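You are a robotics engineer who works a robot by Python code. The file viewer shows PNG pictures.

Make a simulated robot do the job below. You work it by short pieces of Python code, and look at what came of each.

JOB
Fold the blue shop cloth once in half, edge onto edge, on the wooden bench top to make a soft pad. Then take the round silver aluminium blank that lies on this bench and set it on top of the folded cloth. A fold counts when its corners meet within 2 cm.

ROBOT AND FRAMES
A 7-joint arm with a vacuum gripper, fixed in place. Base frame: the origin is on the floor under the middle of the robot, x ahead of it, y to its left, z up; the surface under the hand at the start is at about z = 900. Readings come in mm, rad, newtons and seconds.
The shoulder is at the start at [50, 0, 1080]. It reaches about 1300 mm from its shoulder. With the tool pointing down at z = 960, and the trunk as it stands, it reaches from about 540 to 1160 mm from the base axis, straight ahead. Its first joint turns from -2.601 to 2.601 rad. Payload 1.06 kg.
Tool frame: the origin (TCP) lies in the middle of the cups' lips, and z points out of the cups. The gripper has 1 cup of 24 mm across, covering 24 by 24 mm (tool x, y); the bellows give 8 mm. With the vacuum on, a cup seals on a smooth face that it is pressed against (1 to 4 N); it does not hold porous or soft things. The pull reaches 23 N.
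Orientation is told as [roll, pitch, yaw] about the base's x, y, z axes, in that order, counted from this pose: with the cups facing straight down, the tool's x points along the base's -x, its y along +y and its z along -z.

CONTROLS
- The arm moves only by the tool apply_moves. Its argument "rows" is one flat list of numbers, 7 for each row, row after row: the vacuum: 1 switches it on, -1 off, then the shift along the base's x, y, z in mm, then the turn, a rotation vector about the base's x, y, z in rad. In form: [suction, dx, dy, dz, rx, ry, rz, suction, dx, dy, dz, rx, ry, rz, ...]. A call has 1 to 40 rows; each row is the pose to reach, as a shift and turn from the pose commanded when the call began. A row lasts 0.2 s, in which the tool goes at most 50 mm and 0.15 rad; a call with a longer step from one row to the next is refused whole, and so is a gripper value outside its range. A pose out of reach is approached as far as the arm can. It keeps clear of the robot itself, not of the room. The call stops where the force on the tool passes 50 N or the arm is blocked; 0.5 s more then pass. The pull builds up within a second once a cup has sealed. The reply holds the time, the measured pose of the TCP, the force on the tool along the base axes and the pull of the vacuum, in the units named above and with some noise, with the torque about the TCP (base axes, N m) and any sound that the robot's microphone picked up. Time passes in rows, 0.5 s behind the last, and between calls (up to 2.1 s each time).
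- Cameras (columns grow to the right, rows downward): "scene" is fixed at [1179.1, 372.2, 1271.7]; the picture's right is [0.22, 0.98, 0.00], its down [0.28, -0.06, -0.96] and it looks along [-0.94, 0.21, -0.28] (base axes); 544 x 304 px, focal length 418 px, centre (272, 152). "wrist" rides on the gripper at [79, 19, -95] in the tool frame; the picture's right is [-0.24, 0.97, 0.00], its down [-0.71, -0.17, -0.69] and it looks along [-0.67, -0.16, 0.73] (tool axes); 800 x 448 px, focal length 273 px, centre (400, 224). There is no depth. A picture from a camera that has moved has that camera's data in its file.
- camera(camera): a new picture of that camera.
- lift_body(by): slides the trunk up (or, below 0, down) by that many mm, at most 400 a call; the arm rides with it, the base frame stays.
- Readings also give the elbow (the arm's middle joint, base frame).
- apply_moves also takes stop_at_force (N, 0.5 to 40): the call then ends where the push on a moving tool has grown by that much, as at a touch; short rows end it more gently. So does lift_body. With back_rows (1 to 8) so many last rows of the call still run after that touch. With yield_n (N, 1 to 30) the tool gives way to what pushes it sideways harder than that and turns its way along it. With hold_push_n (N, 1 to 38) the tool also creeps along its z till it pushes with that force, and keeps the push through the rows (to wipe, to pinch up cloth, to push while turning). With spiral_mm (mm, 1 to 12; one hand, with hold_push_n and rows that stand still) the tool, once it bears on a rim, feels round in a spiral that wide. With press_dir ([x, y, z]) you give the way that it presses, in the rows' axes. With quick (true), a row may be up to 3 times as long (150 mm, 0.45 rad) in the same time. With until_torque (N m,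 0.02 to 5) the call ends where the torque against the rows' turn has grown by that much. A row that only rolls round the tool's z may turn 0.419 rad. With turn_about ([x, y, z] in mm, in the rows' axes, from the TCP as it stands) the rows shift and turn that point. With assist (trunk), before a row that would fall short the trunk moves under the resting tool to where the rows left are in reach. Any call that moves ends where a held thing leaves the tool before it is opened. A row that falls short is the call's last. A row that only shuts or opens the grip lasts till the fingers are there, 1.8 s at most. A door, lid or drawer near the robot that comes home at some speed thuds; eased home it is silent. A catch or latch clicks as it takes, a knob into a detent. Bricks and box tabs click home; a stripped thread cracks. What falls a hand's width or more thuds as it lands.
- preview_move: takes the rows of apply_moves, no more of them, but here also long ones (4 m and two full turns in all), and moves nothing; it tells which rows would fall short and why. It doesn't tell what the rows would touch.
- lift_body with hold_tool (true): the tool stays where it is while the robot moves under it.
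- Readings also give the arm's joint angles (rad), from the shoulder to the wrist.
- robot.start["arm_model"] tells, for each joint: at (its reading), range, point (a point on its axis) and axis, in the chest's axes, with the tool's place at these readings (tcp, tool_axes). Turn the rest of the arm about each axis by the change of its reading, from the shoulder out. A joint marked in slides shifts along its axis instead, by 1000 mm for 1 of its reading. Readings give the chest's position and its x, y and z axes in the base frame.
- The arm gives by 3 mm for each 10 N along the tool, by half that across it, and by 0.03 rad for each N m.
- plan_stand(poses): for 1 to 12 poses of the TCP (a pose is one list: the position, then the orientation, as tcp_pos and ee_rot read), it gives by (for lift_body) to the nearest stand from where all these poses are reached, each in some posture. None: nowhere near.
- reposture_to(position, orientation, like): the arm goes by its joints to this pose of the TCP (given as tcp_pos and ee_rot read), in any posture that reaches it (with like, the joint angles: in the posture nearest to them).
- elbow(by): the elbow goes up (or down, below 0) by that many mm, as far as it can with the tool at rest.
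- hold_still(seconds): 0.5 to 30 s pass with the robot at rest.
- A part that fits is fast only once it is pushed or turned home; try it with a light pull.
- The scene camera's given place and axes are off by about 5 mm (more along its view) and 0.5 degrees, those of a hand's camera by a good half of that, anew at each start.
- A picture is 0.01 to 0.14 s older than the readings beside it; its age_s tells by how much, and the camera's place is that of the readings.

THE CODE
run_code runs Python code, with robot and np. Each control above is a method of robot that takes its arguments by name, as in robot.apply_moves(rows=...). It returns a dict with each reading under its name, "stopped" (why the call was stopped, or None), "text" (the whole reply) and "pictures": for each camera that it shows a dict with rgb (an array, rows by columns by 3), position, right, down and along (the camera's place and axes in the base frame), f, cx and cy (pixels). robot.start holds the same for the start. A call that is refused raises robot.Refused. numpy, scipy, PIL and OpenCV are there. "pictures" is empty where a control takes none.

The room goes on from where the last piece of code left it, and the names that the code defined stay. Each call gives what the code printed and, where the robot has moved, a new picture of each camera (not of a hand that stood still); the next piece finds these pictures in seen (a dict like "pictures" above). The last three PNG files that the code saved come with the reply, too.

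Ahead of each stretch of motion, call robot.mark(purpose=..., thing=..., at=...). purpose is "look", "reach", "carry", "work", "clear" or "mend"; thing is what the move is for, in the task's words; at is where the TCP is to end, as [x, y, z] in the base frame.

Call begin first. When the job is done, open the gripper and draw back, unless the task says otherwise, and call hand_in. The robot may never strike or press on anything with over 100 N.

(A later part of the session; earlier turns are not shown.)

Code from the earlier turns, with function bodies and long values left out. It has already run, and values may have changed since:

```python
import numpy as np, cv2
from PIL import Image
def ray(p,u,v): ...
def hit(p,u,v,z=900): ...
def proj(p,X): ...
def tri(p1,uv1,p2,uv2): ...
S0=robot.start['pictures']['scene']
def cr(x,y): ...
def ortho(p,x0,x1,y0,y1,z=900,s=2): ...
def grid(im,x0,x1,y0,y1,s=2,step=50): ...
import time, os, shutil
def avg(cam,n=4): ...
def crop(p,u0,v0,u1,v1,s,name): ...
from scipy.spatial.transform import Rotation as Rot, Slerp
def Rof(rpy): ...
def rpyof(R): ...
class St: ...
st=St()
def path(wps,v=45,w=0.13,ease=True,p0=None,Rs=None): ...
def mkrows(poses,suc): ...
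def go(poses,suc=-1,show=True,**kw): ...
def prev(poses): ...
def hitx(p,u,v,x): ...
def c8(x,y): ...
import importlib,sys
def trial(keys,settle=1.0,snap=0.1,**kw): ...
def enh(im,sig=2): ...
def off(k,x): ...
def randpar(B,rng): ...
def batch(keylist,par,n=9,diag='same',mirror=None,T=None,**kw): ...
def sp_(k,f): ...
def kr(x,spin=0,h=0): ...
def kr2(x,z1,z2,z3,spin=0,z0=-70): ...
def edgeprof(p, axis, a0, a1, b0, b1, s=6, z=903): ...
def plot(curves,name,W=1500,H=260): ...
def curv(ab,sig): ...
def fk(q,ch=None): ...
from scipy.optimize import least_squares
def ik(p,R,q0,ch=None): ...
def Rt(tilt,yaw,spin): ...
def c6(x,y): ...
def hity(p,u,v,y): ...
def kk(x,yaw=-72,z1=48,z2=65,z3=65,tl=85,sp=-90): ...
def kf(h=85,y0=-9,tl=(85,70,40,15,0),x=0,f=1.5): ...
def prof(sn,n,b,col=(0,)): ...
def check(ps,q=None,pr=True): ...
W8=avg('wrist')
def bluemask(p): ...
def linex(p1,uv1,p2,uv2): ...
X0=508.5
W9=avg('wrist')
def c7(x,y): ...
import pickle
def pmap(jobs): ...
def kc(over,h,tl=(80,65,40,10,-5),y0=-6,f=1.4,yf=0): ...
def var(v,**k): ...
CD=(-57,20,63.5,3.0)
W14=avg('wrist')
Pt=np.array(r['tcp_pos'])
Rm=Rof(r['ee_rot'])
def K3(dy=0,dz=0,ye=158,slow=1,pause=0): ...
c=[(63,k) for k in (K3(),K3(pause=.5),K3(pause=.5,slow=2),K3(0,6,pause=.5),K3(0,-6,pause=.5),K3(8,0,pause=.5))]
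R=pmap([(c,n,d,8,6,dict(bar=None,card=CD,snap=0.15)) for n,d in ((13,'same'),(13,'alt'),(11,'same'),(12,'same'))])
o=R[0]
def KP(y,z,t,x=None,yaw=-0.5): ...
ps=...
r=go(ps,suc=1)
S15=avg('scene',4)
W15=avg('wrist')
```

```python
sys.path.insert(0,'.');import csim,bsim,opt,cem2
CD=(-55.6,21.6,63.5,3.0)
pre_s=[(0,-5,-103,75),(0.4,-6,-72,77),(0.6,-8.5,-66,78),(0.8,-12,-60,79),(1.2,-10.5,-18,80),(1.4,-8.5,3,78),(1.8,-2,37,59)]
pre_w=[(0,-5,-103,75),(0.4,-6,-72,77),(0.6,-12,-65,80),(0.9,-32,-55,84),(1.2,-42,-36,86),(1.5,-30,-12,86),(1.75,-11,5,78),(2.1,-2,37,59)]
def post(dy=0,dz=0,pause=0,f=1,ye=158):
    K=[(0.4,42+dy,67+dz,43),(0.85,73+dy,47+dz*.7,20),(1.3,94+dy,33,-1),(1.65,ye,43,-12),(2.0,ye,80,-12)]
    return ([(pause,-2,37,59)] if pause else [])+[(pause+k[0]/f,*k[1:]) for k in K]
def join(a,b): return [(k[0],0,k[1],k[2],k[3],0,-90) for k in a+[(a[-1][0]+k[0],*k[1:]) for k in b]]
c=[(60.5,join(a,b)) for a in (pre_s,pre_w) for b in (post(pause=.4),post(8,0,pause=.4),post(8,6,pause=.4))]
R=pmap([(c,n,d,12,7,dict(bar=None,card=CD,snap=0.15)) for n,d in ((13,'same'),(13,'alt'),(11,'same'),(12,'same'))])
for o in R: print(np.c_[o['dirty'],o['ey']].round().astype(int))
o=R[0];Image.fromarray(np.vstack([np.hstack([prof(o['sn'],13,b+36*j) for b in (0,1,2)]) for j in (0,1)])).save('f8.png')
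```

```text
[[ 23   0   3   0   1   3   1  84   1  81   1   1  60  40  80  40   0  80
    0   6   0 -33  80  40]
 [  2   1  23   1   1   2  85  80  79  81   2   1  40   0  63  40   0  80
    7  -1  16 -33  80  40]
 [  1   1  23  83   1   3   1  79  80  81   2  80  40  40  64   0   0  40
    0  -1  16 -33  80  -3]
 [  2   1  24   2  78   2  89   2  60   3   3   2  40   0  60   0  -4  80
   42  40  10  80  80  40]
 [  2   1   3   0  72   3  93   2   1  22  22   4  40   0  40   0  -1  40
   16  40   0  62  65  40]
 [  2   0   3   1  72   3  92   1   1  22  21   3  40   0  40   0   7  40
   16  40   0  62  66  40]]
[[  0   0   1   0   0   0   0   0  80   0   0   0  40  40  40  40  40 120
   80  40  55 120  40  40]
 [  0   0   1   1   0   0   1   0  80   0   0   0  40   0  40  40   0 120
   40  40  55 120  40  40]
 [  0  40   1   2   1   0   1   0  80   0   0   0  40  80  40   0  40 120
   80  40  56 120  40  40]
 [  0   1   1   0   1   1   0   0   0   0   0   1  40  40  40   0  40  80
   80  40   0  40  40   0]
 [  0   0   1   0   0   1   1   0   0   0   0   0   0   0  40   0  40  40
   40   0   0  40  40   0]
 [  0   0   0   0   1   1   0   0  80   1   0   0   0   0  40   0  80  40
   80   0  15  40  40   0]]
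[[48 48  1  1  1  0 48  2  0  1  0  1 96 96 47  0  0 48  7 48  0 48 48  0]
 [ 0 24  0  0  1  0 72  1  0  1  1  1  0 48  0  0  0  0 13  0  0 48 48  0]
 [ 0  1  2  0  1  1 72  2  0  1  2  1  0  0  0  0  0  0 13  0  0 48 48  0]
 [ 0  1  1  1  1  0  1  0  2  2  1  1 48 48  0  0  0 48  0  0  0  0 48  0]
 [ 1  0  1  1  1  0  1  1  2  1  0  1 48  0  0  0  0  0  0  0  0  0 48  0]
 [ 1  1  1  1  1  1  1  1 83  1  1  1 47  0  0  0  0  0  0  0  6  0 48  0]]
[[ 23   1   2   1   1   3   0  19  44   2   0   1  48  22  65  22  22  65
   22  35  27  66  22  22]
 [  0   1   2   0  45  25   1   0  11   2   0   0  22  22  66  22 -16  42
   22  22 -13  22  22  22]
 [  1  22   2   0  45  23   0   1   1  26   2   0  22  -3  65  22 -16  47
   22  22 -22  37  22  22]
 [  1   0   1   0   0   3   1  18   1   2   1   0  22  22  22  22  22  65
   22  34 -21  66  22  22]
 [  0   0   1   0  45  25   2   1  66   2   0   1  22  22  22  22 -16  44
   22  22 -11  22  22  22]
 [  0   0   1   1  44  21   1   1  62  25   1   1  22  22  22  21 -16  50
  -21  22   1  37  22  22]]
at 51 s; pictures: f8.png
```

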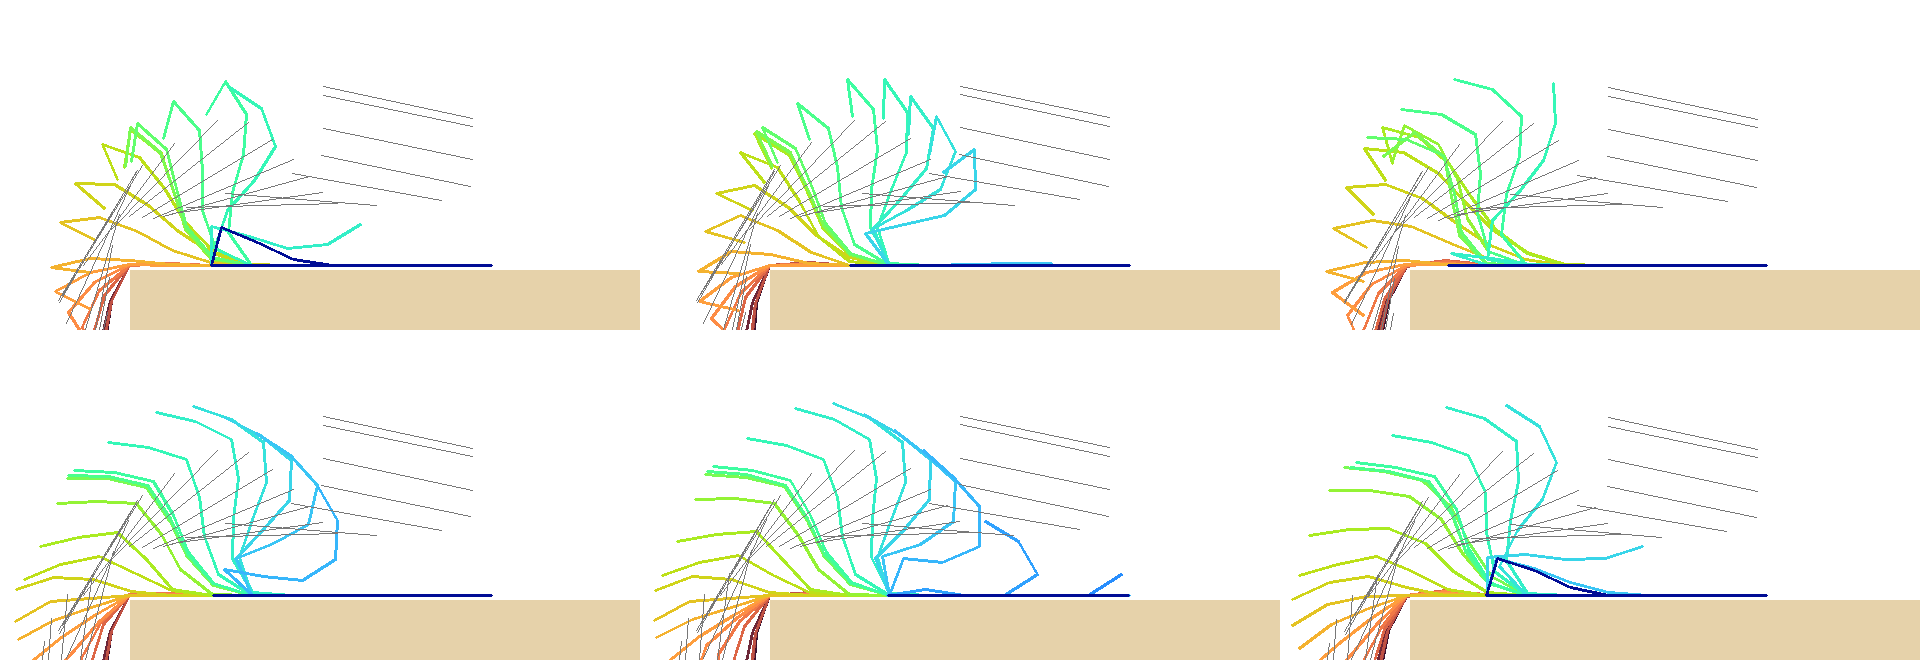

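```python
seq=[(-6.3,-88,75.5),(-6.5,-73,77),(-11,-66,79.5),(-21,-60,82),(-33,-53,84),(-41,-39,86),(-37,-22,86),(-27,-9,84.5),(-14,2,79.5),(-8,14,73),(-4,28,65),(-2,37,59)]
ps=[KP(*k) for k in seq]
for p,R in ps:
    e=p+R@np.array([21.7,0,.5])-[0,446,900];print(e[1:].round(1),end=' ')
robot.mark(purpose='work',thing='blue shop cloth',at=list(ps[-1][0]))
r=go(ps,suc=1)
S16=avg('scene',6);W16=avg('wrist')
crop(S16,150,140,370,304,7,'a.png')
```

```text
[  0.6 -67.1] [ -0.1 -52. ] [ -5.6 -44.8] [-16.5 -38.6] [-29.2 -31.5] [-38.  -17.4] [-34.   -0.4] [-23.4  12.6] [-8.6 23.2] [-0.2 34.6] [ 6.6 47.5] [10.6 55.3] time_s: 54.0
tcp_pos: [510.1, 443.7, 936.2]
ee_rot: [0.0, 1.029, -1.578]
wrist_force: [0.4, 0.1, -0.1]
ft_torque: [0.0, 0.0, 0.0]
pull: 10.8
joint angles: [-0.548, 1.489, 0.03, 0.03, 0.993, -1.056, 1.803]
elbow: [424.3, 227.4, 1043.5]
joints allow a turn about the tool's z of: [1.222, -4.712]
trunk travel left (down, up): [-575.0, 135.0]
chest position: [-0.8, 0.1, 1080.2]
chest axes: [[1.0, 0.0, 0.0], [0.0, 1.0, 0.0], [0.0, 0.0, 1.0]]
at 54 s; pictures: scene, wrist, a.png
```

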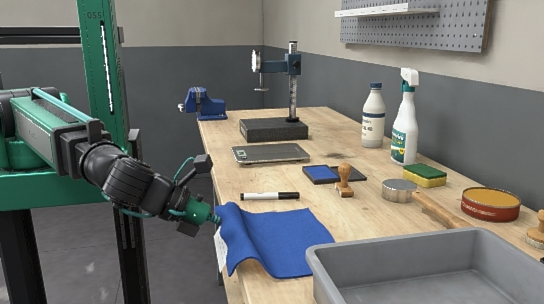

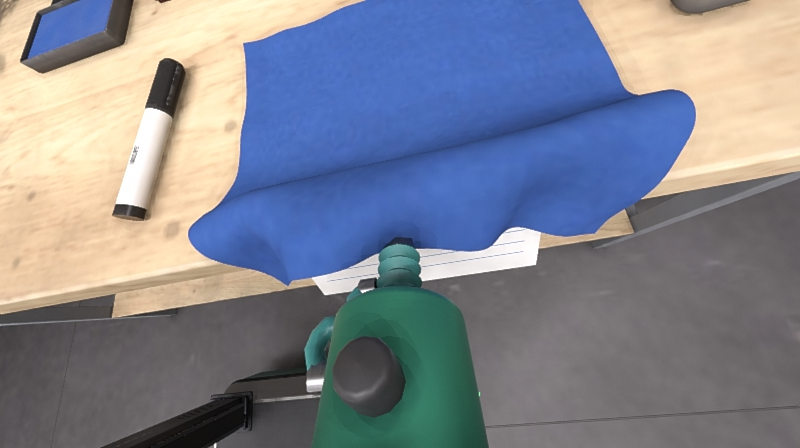

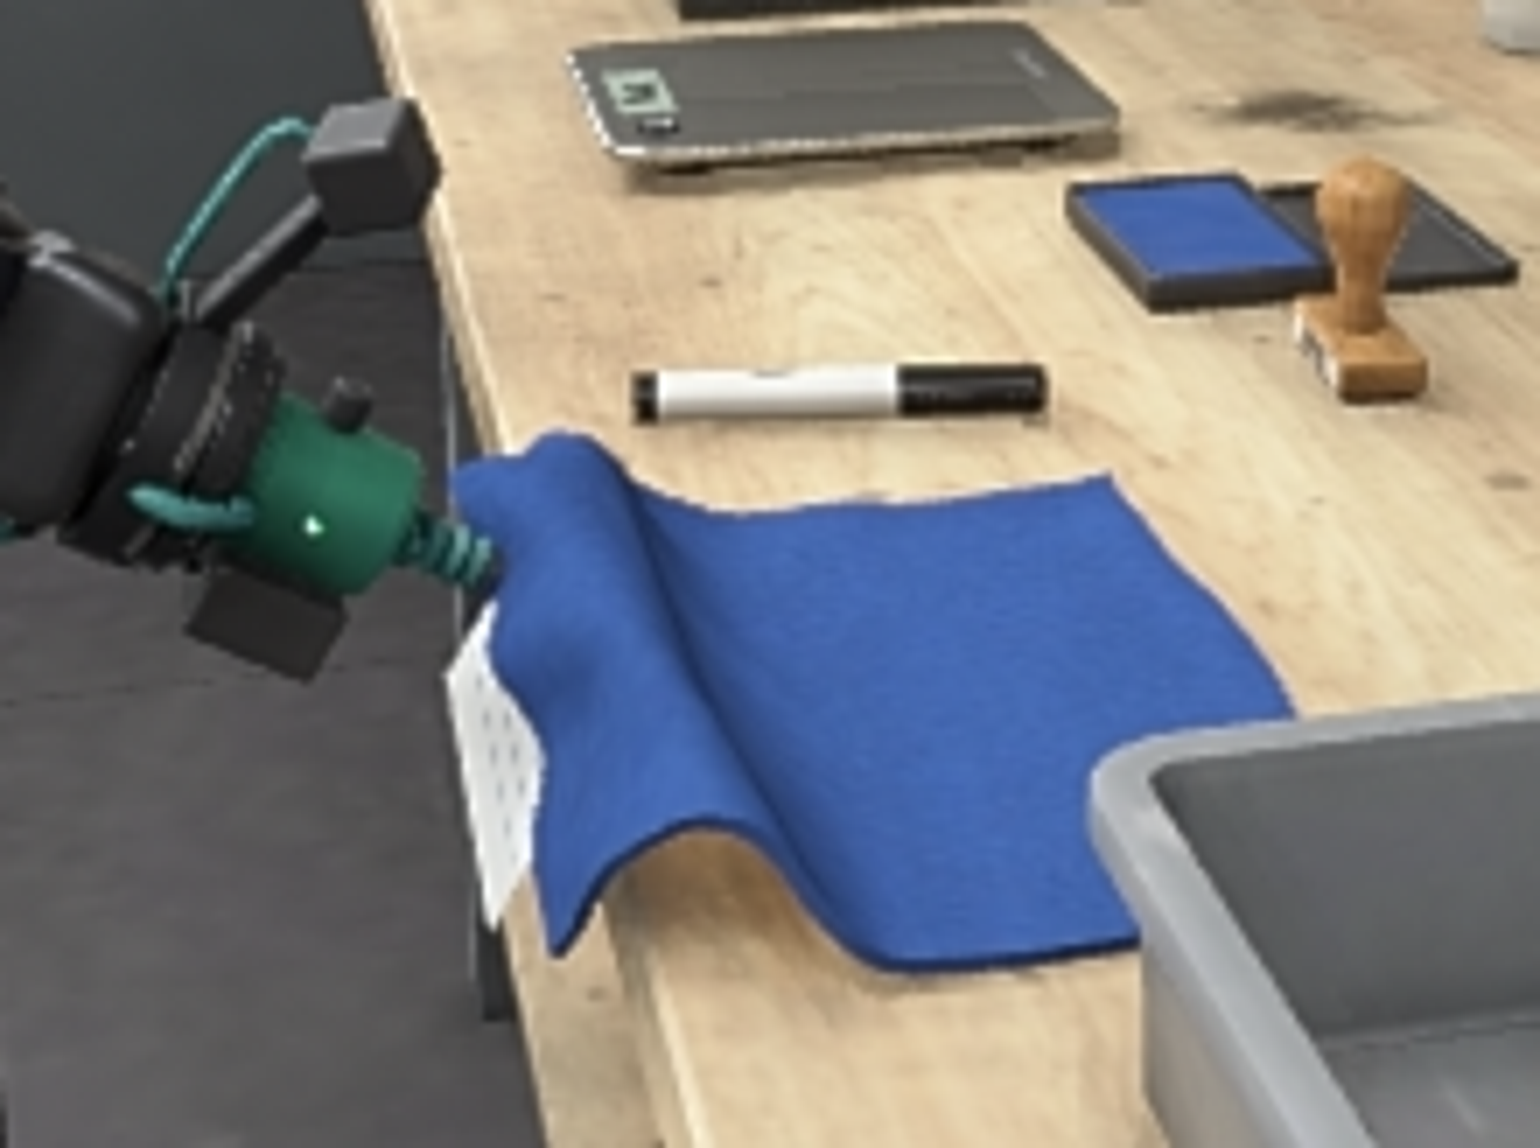

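```python
# refine scene camera from points known through the hand
def cardpts(P,R,L): return [np.array(P)+R@np.array(l) for l in L]
L0=[(19.8,-62.8,0),(20.5,62.5,0),(-56.8,63.3,0),(-56.5,-63.3,0)]
P3=[];U=[]
c9=cardpts([508.5,452.8,979.8],Rof([0.013,1.329,-1.575]),L0)
for i,q in ((0,(586,297)),(1,(652,485)),(2,(583,772)),(3,(526,550))): P3.append(c9[i]);U.append(c7(*q))
for X,q in (((443.3,491.4,906.5),(494,424)),((569.5,490.3,906.5),(590,692)),((444,567.6,906.5),(798,396))): P3.append(np.array(X));U.append(c8(*q))
for X,q in (((407.6,515.9,904),(203,327)),((413.9,756,904),(745,277)),((646,509.5,904),(337,652))): P3.append(np.array(X));U.append(cr(*q))
for X,q in (((389.4,421.9,880.8),(331,823)),((623.1,422,875.6),(422,1248)),((393.5,657.5,904),(970,700))): P3.append(np.array(X));U.append(c6(*q))
P3=np.array(P3);U=np.array(U)
def adj(p,v):
    q=dict(p);Rr=Rot.from_rotvec(v[3:]).as_matrix();q['position']=np.array(p['position'])+v[:3]
    for k in ('right','down','along'): q[k]=Rr@np.array(p[k])
    return q
sv=least_squares(lambda v:np.r_[(proj(adj(S0,v),P3)-U).ravel()/0.6,v[:3]/6,v[3:]/0.009],np.zeros(6)).x
print(sv[:3],np.degrees(sv[3:]),(proj(adj(S0,sv),P3)-U).T)
SC=lambda p:adj(p,sv)
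Sx=SC(S16)
print('B',tri(Sx,c7(555,955),W16,(594,233)),'A',tri(Sx,c7(457,470),W16,(288,284)),'D',tri(Sx,c7(1112,473),W16,(243,43)))
for q in [(555,955),(590,890),(640,843),(700,820),(750,830),(800,890),(850,950),(900,966),(1000,960)]: print(hitx(Sx,*c7(*q),626).round(1))
crop(W16,170,70,710,320,3,'b.png')
```

```text
[ 6.59 -6.12  7.35] [-0.77 -0.11 -0.49] [[-0.04  0.12  0.46  0.63  0.05  0.77 -0.71 -0.24 -0.25 -0.29 -0.53 -1.03
   1.13]
 [-0.45 -1.14  0.94  0.    0.73 -0.22  0.11  0.57 -0.22  1.04  0.25 -1.1
  -0.5 ]]
B (array([601.95, 426.57, 898.4 ]), np.float64(1.7532016911009847)) A (array([467.39, 418.6 , 960.68]), np.float64(2.409634802894766)) D (array([393.32, 626.05, 905.  ]), np.float64(1.6382346381621806))
[626.  423.2 914. ]
[626.  431.5 928.9]
[626.  442.9 938.8]
[626.  456.3 942.5]
[626.  467.3 938.4]
[626.  478.2 921.7]
[626.  489.4 904.6]
[626.  500.9 898.6]
[626.  524.3 896.4]
at 54 s; pictures: b.png
```

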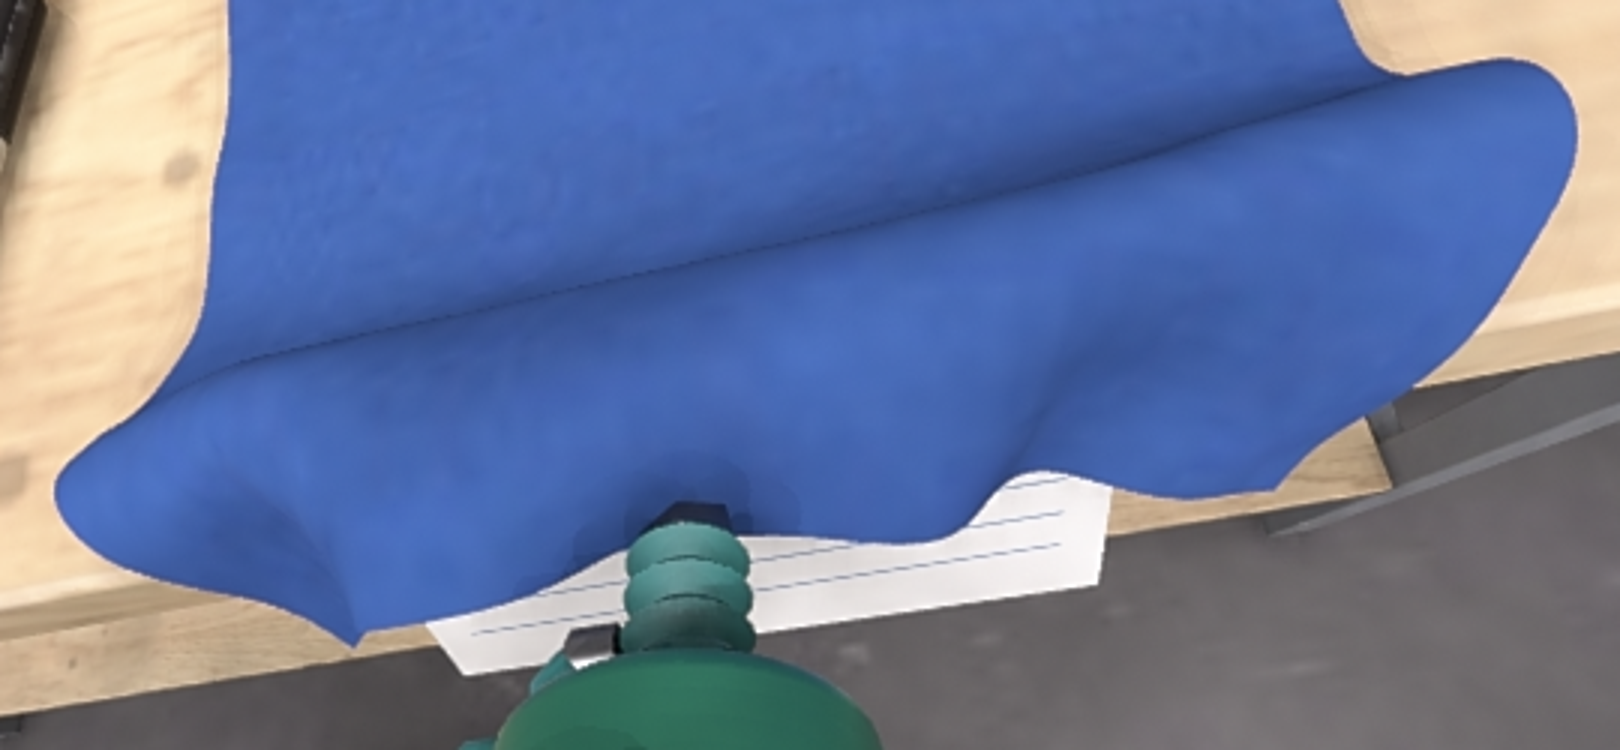

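```python
sys.path.insert(0,'.');import csim,bsim,opt,cem2
print('A',[hitx(W16,288,284,x).round(1) for x in (410,418,426)])
real2=[(0,0,-4,-103,75,0,-90)]+[(0.2*(i+1),0,k[0]+.5,k[1],k[2],0,-90) for i,k in enumerate(seq)];real2[-1]=(2.4,1,-2.5,36.3,59,0,-90);real2+=[(2.6,1,-2.5,36.3,59,0,-90)]
ORG=np.array([509.,446.2,900])
def overlay(p,X,n,box,s,col=(255,255,0)):
    u0,v0,u1,v1=box;im=cv2.resize(p['rgb'][v0:v1,u0:u1],None,fx=s,fy=s,interpolation=cv2.INTER_CUBIC).copy()
    uv=((proj(p,X.T+ORG)-[u0,v0]+.5)*s).reshape(n,n,2).astype(np.int32)
    for i in range(n):
        e=i in (0,n-1);cv2.polylines(im,[uv[i]],False,col if e else (150,200,150),1,cv2.LINE_AA);cv2.polylines(im,[uv[:,i].copy()],False,col if e else (150,200,150),1,cv2.LINE_AA)
    return im
kb=np.tile([.35,.6,1.0],4);ksh=np.repeat([1,.02,.003,0.0005],3)
base=dict(line=np.zeros(12),over=np.zeros(12),dx=np.zeros(12),damp=np.full(12,3.),hd=np.full(12,.008),mu_t=np.full(12,.42),mu_k=np.full(12,.42),mu_c=np.full(12,.9),sr=np.full(12,4.),cl=np.full(12,12.))
jobs=[([(61,real2)],n,'same',12,1,dict(bar=None,card=CD,par=dict(base,kb=kb,kshear=ksh,line=np.full(12,ln)))) for n,ln in ((13,0),(13,1),(11,0),(11,1))]
R=pmap(jobs)
for j,o in zip(jobs,R):
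    n=j[1];X=o['x'].reshape(3,n,n,-1);print(n);print(np.vstack([X[:,0,0],X[:,-1,0],X[1:,n//2,0]]).round().astype(int))
Image.fromarray(np.vstack([np.hstack([overlay(W16,R[1]['x'][:,:,3*i+j],13,(170,20,710,320),1.1) for j in range(3)]) for i in range(4)])).save('f9.png')
```

```text
A [array([410. , 429.7, 872.4]), array([418. , 428. , 884.7]), array([426. , 426.3, 897. ])]
13
[[-103 -103 -118  -96 -100 -110  -86  -94 -100  -90  -91 -102]
 [ -19  -34  -33  -26  -41  -48  -29  -42  -52  -19  -42  -51]
 [   5   21   41   -4   16   26  -12    6   11  -49    2   16]
 [  86   92  105   84   85   87   76   78   83   59   77   82]
 [ -23  -19  -20  -25  -26  -34  -28  -27  -35  -21  -27  -35]
 [  -4    0    8  -16  -14   -9  -25  -24  -16   22  -23  -18]
 [   3    0  -29    4    0  -30    1    0  -31   -2   -1  -30]
 [  50   53   60   51   52   60   52   52   59   11   53   59]]
13
[[-82 -74 -68 -69 -70 -68 -70 -70 -69 -60 -70 -70]
 [ -6 -21 -24 -14 -25 -32 -20 -25 -30  -4 -29 -31]
 [-11  -5  -1 -19 -14 -18 -22 -20 -24 -29 -22 -23]
 [ 76  72  60  70  68  68  68  70  72  64  71  71]
 [-29 -28 -30 -33 -33 -33 -25 -29 -32 -24 -23 -32]
 [ -4  -3  -1 -14 -12 -11 -26 -23 -20  16 -21 -19]
 [  2   0 -17   5   3 -28   1   1 -30  11   1 -31]
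 [ 49  52  86  51  52  67  51  52  58  11  53  60]]
11
[[ -92 -105 -112  -89  -97 -105  -98  -87  -95  -86  -84  -95]
 [ -24  -25  -33  -15  -29  -44  -30  -37  -47  -36  -36  -48]
 [  -2    8   21  -13   -5   11   19  -14   -1   13  -13    3]
 [  85   96  101   89   90   93   71   76   83   72   78   79]
 [ -23  -18  -21  -21  -21  -27  -27  -27  -32  -31  -25  -31]
 [  -5   -1    3  -15  -14  -11  -21  -26  -21  -16  -29  -24]
 [   3  -34  -36  -15  -32  -32  -11  -29  -33  -13  -19  -30]
 [  50   64   64   51   62   62   53   60   60   56   54   60]]
11
[[-68 -88 -86 -67 -72 -72 -68 -69 -69 -65 -69 -69]
 [ -9  -3  -6  -2 -11 -20 -19 -26 -29 -25 -24 -30]
 [-12  -3  -2 -19 -19 -18   0 -25 -24   4 -24 -21]
 [ 79  89  93  78  83  80  66  71  74  62  73  72]
 [-22 -13 -14 -18 -20 -25 -24 -29 -30  -5 -27 -31]
 [ -5  -3  -3 -17 -16 -16 -22 -26 -24  -6 -28 -24]
 [  1 -35 -35 -17 -34 -36 -12 -31 -34 -14 -23 -35]
 [ 50  63  64  52  63  64  53  61  61  60  56  62]]
at 54 s; pictures: f9.png
```

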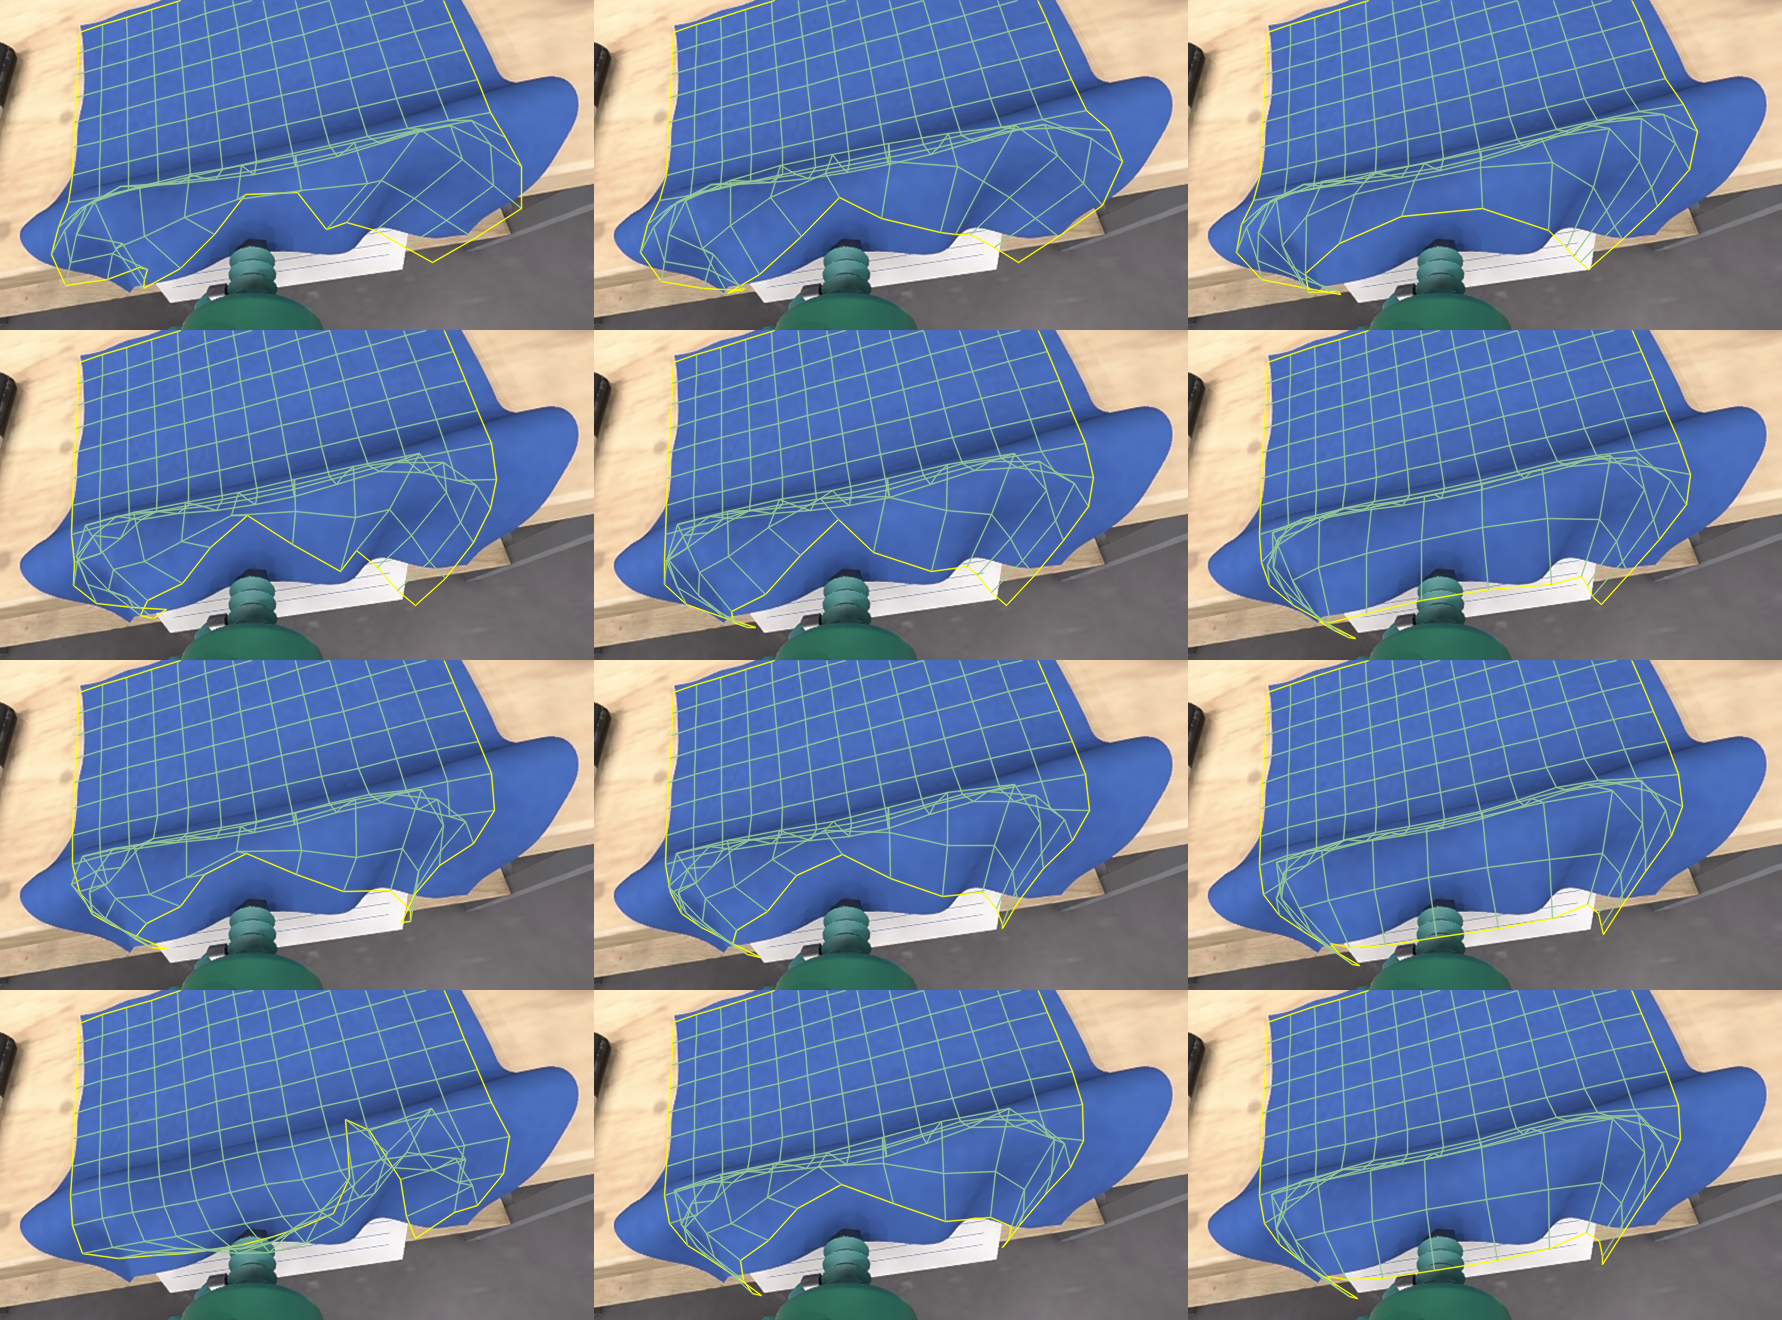

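```python
s=open('bsim.py').read()
s=s.replace("F(1)).astype(F)*F(1.5e5)","F(1)).astype(F)*F(1.5e5)*g('ks',1)").replace("F(3e-4)*dv","F(0.37)*dt*dv").replace("{7:6,8:6,9:5,10:5,11:4,12:4,13:3}","{7:6,8:6,9:5,10:5,11:4,12:4,13:3,15:3}")
open('bsim.py','w').write(s)
s=open('opt.py').read().replace("pre=0.3,","pre=0.3,dt=kw.get('dt',8e-4),").replace("KB={9:","KB={8:(1,2),15:(.5,1),9:");open('opt.py','w').write(s)
sys.path.insert(0,'.')
for m in ('csim','bsim','opt'): sys.modules.pop(m,None)
import csim,bsim,opt
mW=bluemask(W16);mW[:, :170]=0;mS=bluemask(S16);mS[:198]=0
vW=np.ones_like(mW);vW[236:,305:490]=0;vW[:,:170]=0;vS=np.zeros_like(mS);vS[198:300,205:303]=1
def sil(p,X,T,shape):
    m=np.zeros(shape,np.uint8)
    for dz in ((0,0,2),(0,0,-1),(0,2,0),(0,-2,0)):
        uv=(proj(p,X.T+ORG+dz)*8).astype(np.int32)
        for t in T: cv2.fillConvexPoly(m,uv[t],1,shift=3)
    return m>0
def fiterr(X,n,d):
    T=bsim.geo(n,d)[0].T
    return ((sil(W16,X,T,mW.shape)^mW)&vW).sum()/100,((sil(Sx,X,T,mS.shape)^mS)&vS).sum()/10
kb=np.tile([.2,.35,.6,1.0],3);ks_=np.repeat([.5,1.5,5],4)
jobs=[([(62,real2)],n,d,12,1,dict(bar=None,card=CD,dt=4e-4,par=dict(base,kb=kb,ks=ks_,sr=np.full(12,6.)))) for n in (13,11,10,9) for d in ('same','other','alt')]
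t0=time.time();R=pmap(jobs);print(time.time()-t0);allr=[]
for j,o in zip(jobs,R):
    n,d=j[1],j[2];e=np.array([fiterr(o['x'][:,:,b],n,d) for b in range(12)]);print(n,d,e.sum(1).round().astype(int))
    allr+=[(e[b].sum(),n,d,kb[b],ks_[b],o['x'][:,:,b]) for b in range(12)]
allr.sort(key=lambda a:a[0]);print([a[:5] for a in allr[:6]])
Image.fromarray(np.vstack([np.hstack([np.hstack([overlay(W16,a[5],a[1],(170,20,710,320),1.1),overlay(Sx,a[5],a[1],(205,190,325,300),3)]) for a in allr[2*i:2*i+2]]) for i in range(3)])).save('f9.png')
```

```text
158.0985050201416
13 same [224 225 216 211 212 200 202 182 197 170 175 218]
13 other [242 229 270 309 208 214 268 320 216 232 263 376]
13 alt [236 218 246 258 216 195 239 247 201 164 227 268]
11 same [246 169 179 215 175 168 186 220 237 207 181 255]
11 other [213 207 228 294 175 209 248 316 254 260 253 354]
11 alt [295 169 175 208 213 165 174 210 221 193 167 225]
10 same [261 246 210 223 269 241 252 242 311 233 237 280]
10 other [255 252 233 273 269 245 253 300 284 251 301 342]
10 alt [242 240 189 221 323 304 324 222 246 255 186 256]
9 same [234 205 203 198 255 214 297 319 261 178 228 212]
9 other [220 212 211 244 273 290 229 237 296 207 231 252]
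9 alt [223 234 229 236 301 286 195 334 279 213 214 221]
[(np.float64(163.57), 13, 'alt', np.float64(0.35), np.float64(5.0)), (np.float64(164.55), 11, 'alt', np.float64(0.35), np.float64(1.5)), (np.float64(166.51), 11, 'alt', np.float64(0.6), np.float64(5.0)), (np.float64(168.3), 11, 'same', np.float64(0.35), np.float64(1.5)), (np.float64(168.62), 11, 'alt', np.float64(0.35), np.float64(0.5)), (np.float64(169.20999999999998), 11, 'same', np.float64(0.35), np.float64(0.5))]
at 54 s; pictures: f9.png
```

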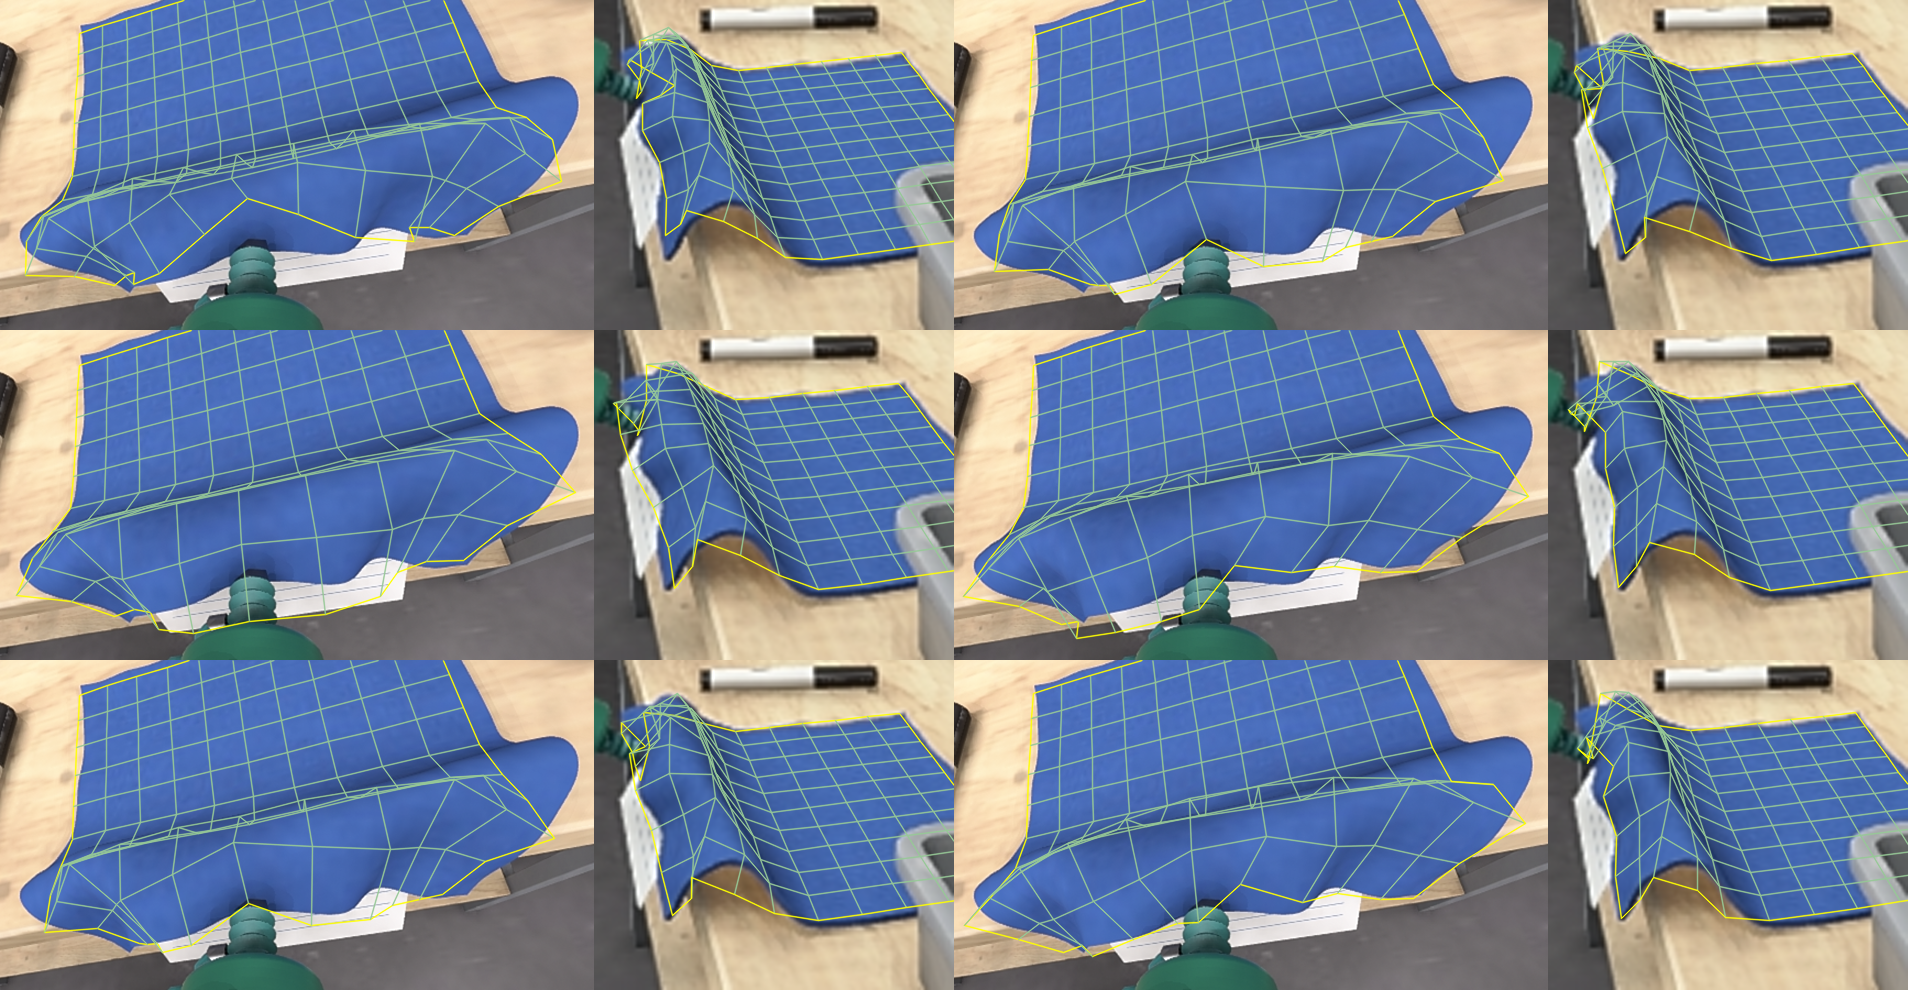

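```python
s=open('bsim.py').read()
s=s.replace("x0=None,card=None):","x0=None,card=None,dih=False):")
s=s.replace("    for it in range(-int(pre/dt)","""    if dih:
        E={}
        for t in c.T:
            for a in range(3):E.setdefault(tuple(sorted((t[a],t[(a+1)%3]))),[]).append(t[(a+2)%3])
        H=np.array([(a,b,o[0],o[1]) for (a,b),o in E.items() if len(o)==2]);HS=np.zeros((N,4*len(H)),F);HS[H.T.ravel(),np.arange(4*len(H))]=1
        hl=np.linalg.norm(c.x[H[:,0]]-c.x[H[:,1]],axis=1)[:,None];kth=((G/30*(30/c.h)**4*0.7)*hl**2*kb*np.where(hl>1.2*c.h,g('kd',1),1)).astype(F)
        import scipy.sparse as sps;HS=sps.csr_matrix(HS)
        cr=lambda a,b:np.stack([a[1]*b[2]-a[2]*b[1],a[2]*b[0]-a[0]*b[2],a[0]*b[1]-a[1]*b[0]]);k1=k1*0;k2=k2*0
    for it in range(-int(pre/dt)""")
s=s.replace("        pen=rad-x[2];fn=","""        if dih:
            if it%2==0 or it==-int(pre/dt):
                y=x+np.minimum(hd,F(0.005))*v;a0=y[:,H[:,0]];Ee=y[:,H[:,1]]-a0;a2=y[:,H[:,2]]-a0;a3=y[:,H[:,3]]-a0;n1=cr(Ee,a2);n2=cr(a3,Ee);le2=(Ee*Ee).sum(0);le=np.sqrt(le2)
                th=np.arctan2((cr(n1,n2)*Ee).sum(0)/le,(n1*n2).sum(0));m_=kth*np.clip(th,-2.6,2.6)*le
                f2=n1*(m_/(n1*n1).sum(0));f3=n2*(m_/(n2*n2).sum(0));t2=(a2*Ee).sum(0)/le2;t3=(a3*Ee).sum(0)/le2;f1=-(f2*t2+f3*t3);f0=-(f1+f2+f3)
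                FF=np.concatenate([f0,f1,f2,f3],1);fb=np.stack([HS@FF[a] for a in range(3)])
            f+=fb
        pen=rad-x[2];fn=""")
open('bsim.py','w').write(s)
s=open('opt.py').read().replace("card=kw.get('card'))","card=kw.get('card'),dih=kw.get('dih',False),x0=kw.get('x0'))").replace("pre=0.3,","pre=kw.get('pre',0.3),");open('opt.py','w').write(s)
sys.path.insert(0,'.')
for m in ('csim','bsim','opt'): sys.modules.pop(m,None)
import csim,bsim,opt
kbs=np.array([.15,.25,.4,.6,.9,1.3])
TP=np.tile([0,-300,-300.],(3,len(kbs),1));TR=np.tile(np.eye(3),(3,len(kbs),1,1))
for n in (11,13):
  for ov in (34,62):
    x,_=bsim.simulate(n,'same',dict(over=ov,kb=kbs,hd=0.005),TP,TR,0.02,0.3,dt=5e-4,dih=True)
    X=x.reshape(3,n,n,-1);print(n,ov,X[1,n//2,0].round(),X[2,n//2,0].round())
kb=np.tile([.2,.35,.55,.85],3);kd=np.repeat([.3,1,1],4);ks_=np.repeat([2,2,.7],4)
jobs=[([(62,real2)],n,d,12,1,dict(bar=None,card=CD,dt=4e-4,dih=True,par=dict(base,kb=kb,ks=ks_,kd=kd,sr=np.full(12,8.)))) for n in (13,11,9) for d in ('same','other','alt')]
t0=time.time();R=pmap(jobs);print(time.time()-t0);allr2=[]
for j,o in zip(jobs,R):
    n,d=j[1],j[2];e=np.array([fiterr(o['x'][:,:,b],n,d) for b in range(12)]);print(n,d,e.sum(1).round().astype(int))
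    allr2+=[(e[b].sum(),n,d,kb[b],(ks_[b],kd[b]),o['x'][:,:,b]) for b in range(12)]
allr2.sort(key=lambda a:a[0]);print([a[:5] for a in allr2[:6]])
Image.fromarray(np.vstack([np.hstack([np.hstack([overlay(W16,a[5],a[1],(170,20,710,320),1.1),overlay(Sx,a[5],a[1],(205,190,325,300),3)]) for a in allr2[2*i:2*i+2]]) for i in range(3)])).save('f9.png')
```

```text
11 34 [-15. -18. -20. -23. -26. -28.] [-23. -22. -21. -20. -17. -15.]
11 62 [-14. -15. -17. -20. -23. -27.] [-53. -53. -53. -52. -52. -50.]
13 34 [-17. -19. -22. -24. -26. -29.] [-24. -23. -22. -20. -17. -15.]
13 62 [ -5.  -8. -11. -14. -18. -23.] [-58. -58. -57. -57. -55. -54.]
145.61286282539368
13 same [245 195 186 204 195 177 199 172 213 207 215 233]
13 other [224 232 233 326 208 228 280 322 216 266 280 339]
13 alt [222 200 171 191 185 186 246 243 202 209 247 279]
11 same [248 165 161 181 174 166 185 215 229 193 180 238]
11 other [169 197 230 287 175 219 263 321 188 288 256 336]
11 alt [209 217 219 200 207 185 168 214 254 287 168 220]
9 same [283 296 255 258 242 225 218 196 300 214 215 185]
9 other [256 225 259 280 242 254 233 259 275 229 231 276]
9 alt [393 223 215 157 297 228 189 246 223 215 241 198]
[(np.float64(156.64), 9, 'alt', np.float64(0.85), (np.float64(2.0), np.float64(0.3))), (np.float64(161.29), 11, 'same', np.float64(0.55), (np.float64(2.0), np.float64(0.3))), (np.float64(164.76), 11, 'same', np.float64(0.35), (np.float64(2.0), np.float64(0.3))), (np.float64(165.58), 11, 'same', np.float64(0.35), (np.float64(2.0), np.float64(1.0))), (np.float64(168.06), 11, 'alt', np.float64(0.55), (np.float64(2.0), np.float64(1.0))), (np.float64(168.32), 11, 'alt', np.float64(0.55), (np.float64(0.7), np.float64(1.0)))]
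at 54 s; pictures: f9.png
```

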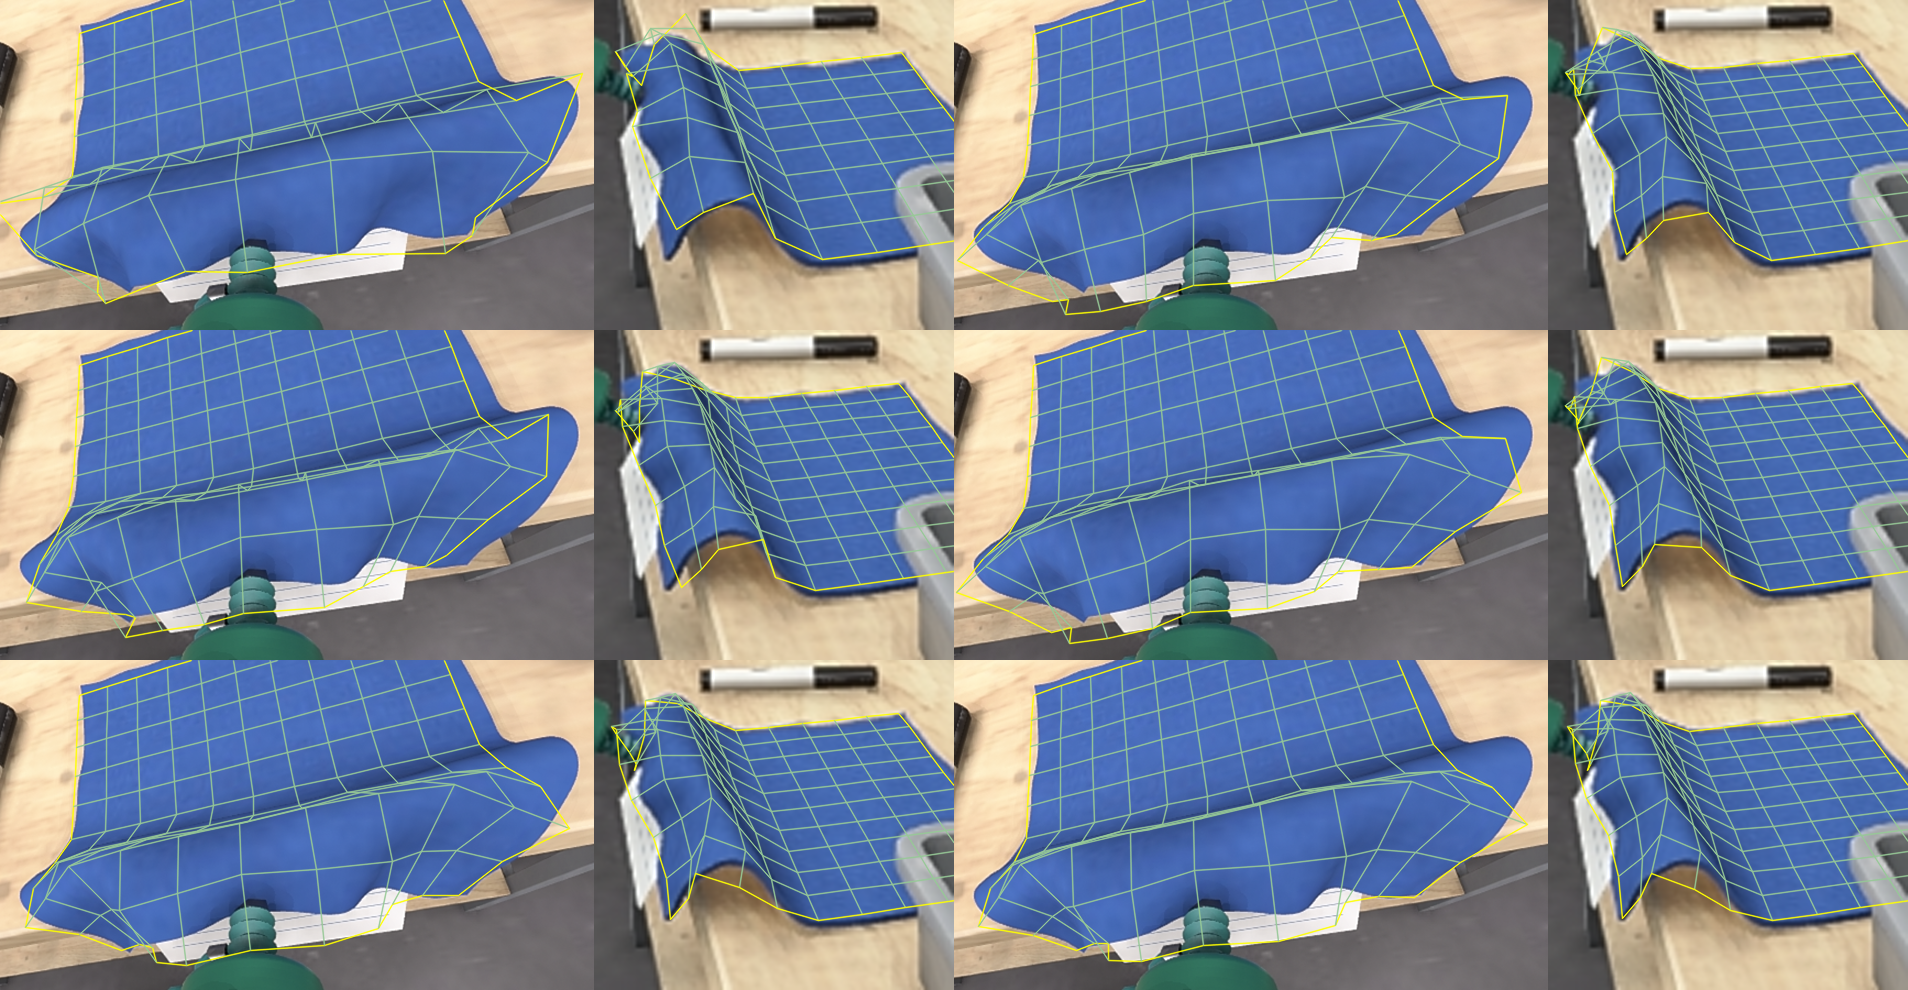

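```python
s=open('opt.py').read()
s=s.replace("jit=rng.normal(0,1.2,(B,3))","jit=rng.normal(0,1.2,(B,3))*kw.get('jit',1)").replace("x0=kw.get('x0'))","x0=None if kw.get('x0') is None else np.tile(kw['x0'],(1,1,len(cands))))").replace("T=max(k[-1][0] for _,k in cands)+0.55","T=max(k[-1][0] for _,k in cands)+kw.get('tail',0.55)")
open('opt.py','w').write(s)
def rp(B,rng,dih):
    u=lambda a,b:a+(b-a)*(rng.permutation(B)+rng.random(B))/B
    mu=u(.34,.52)
    return dict(kb=np.exp(u(np.log(.3),np.log(.8 if dih else 1.0))),line=np.zeros(B),mu_t=mu,mu_k=mu,mu_b=mu,mu_c=u(.6,1.3),damp=np.exp(u(0,np.log(8))),hd=u(.003,.012),cl=u(8,20),sr=u(6,9),over=u(-4,1.5),dx=u(-2,4),ks=u(1,2.2),kd=u(.3,1))
rng=np.random.default_rng(11);types=[(13,'same',True),(13,'alt',True),(13,'same',False),(13,'alt',False),(11,'same',True),(11,'alt',True),(11,'same',False),(11,'alt',False)]
jobs=[([(61,real2)],n,d,32,1,dict(bar=None,card=CD,dt=7e-4,dih=dh,jit=0,par=rp(32,rng,dh))) for n,d,dh in types]
t0=time.time();R=pmap(jobs);print(time.time()-t0);ENS=[]
for j,o in zip(jobs,R):
    n,d=j[1],j[2];e=np.array([sum(fiterr(o['x'][:,:,b],n,d)) for b in range(32)]);i=np.argsort(e)[:5]
    print(n,d,j[5]['dih'],e[i].round(),j[5]['par']['kb'][i],j[5]['par']['over'][i])
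    ENS.append((n,d,j[5]['dih'],{k:v[i] for k,v in j[5]['par'].items()},o['x'][:,:,i]))
pickle.dump(ENS,open('ens.pk','wb'))
def cont(cs,ens=None,snap=None,tail=0.55):
    return pmap([([(61,k) for k in cs],n,d,x0.shape[2],1,dict(bar=None,card=CD,dt=7e-4,dih=dh,jit=0,par=p,x0=x0,pre=0,snap=snap,tail=tail)) for n,d,dh,p,x0 in (ens or ENS)])
def J(b,s0=(-2.5,36.3,59)): return [(0,1,*s0,0,-90),(0.1,1,*s0,0,-90)]+[(0.1+k[0],1,*k[1:],0,-90) for k in b]
cs=[J(post(8,0)),J(post(0,0)),J(post(8,8)),J(post(8,-6)),J(post(8,0,f=1.5))]
R=cont(cs);print(time.time()-t0)
print(np.hstack([o['dirty'] for o in R]).round().astype(int));print(np.hstack([o['ey'] for o in R]).round().astype(int))
```

```text
117.58332538604736
13 same True [148. 151. 153. 159. 160.] [0.76 0.52 0.79 0.53 0.7 ] [ 1.28 -3.38 -1.28  0.28 -1.1 ]
13 alt True [147. 152. 155. 159. 164.] [0.75 0.53 0.37 0.7  0.45] [-1.48 -2.99 -3.73 -3.17 -1.02]
13 same False [160. 160. 162. 162. 171.] [0.76 0.58 0.79 0.74 0.49] [-3.68 -3.33 -2.41 -1.22 -0.49]
13 alt False [173. 176. 181. 182. 184.] [0.32 0.54 0.34 0.3  0.39] [-0.36 -3.77 -2.57 -0.57 -1.26]
11 same True [131. 136. 138. 138. 143.] [0.38 0.39 0.48 0.51 0.58] [ 1.34 -0.36  0.02  0.83 -1.02]
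11 alt True [138. 143. 144. 145. 149.] [0.64 0.8  0.73 0.6  0.7 ] [-1.86 -2.32 -2.74 -2.51 -0.88]
11 same False [144. 151. 153. 154. 157.] [0.4  0.61 0.32 0.68 0.56] [-0.32 -1.08  1.33 -2.47 -3.78]
11 alt False [142. 148. 149. 151. 152.] [0.63 0.88 0.52 0.69 0.57] [-0.8  -3.51 -0.17 -3.89 -2.11]
170.7137062549591
[[16  3 22  2 16 11  2  0  3  1  1  0  0  1  0  1  0 20  0 20  5 18 14 14
   1  1  1  1  0  0 24  1 48 48 48  0  0  0  0  0]
 [19  6 35  7 16  9  1  5  2 79 18  1  0  1  1 40  0 40 73 40  1 14 15  1
   1  0  0  1  0  0  0  1 48  0  0  0  0  1  0  0]
 [15  3 18  3 15  2 27  1 73  0  1  0  1  1 85 40  0  0 80 20 32 10  1 14
   1  1  1  1  1  1 34  0 48  0 48  0  0  0  0  0]
 [17  3 30  2 17 19  1  0 12 80  1  0  0  1 20 40  0  1  0 20  5 19 15 16
   1  0  1  1  0  0 48  1  1 48  0  0  0  0  0  0]
 [18  3 22  2 18  7  1  0  2 10 16  1  0 15 20  0  0  0 40  0 72  4  7 22
   1  1  0  0  1  0 48  0  1  0  0  0  0  0  0  0]]
[[ 36   3  45   4  35  53   2   1  41  43   0   0   0   0   0   0   0  40
    0  40 -44 -13 -10  -8   1   1   2   2   1   1  48   0   7  96  96   0
    0   0   0   0]
 [ 43   5  56   7  40  55  42   5  43  -8  26   0  40   0   0  80   0  80
   -2  80   0 -33 -32   1   1   0   2   2   0   1   0   0   7  48  48   0
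    0   0   0   0]
 [ 34   5  44   6  34  69  30   1   0   1   0   0   0   0  16   5   0   0
   16  40 -38  -6   1  -9   1   1   2   2   1   1  47   0   7   0  96   0
    0   0   0   0]
 [ 37   2  49   3  36  65   3   1  56  57   0   0  40   0  40  80   0   0
    0  40 -44 -14 -10 -10   1   1   2   2   1   1  46   0   0  96   0   0
    0   0   0   0]
 [ 33   3  37   4  33  45   3   1  59   1  12   0  40  12  40   0   0   0
    5   0 -35 -46 -44 -29   1   1   2   2   1   1   7   0   0   0   0   0
    0   0   0   0]]
at 54 s; pictures: none, as the robot has not moved
```

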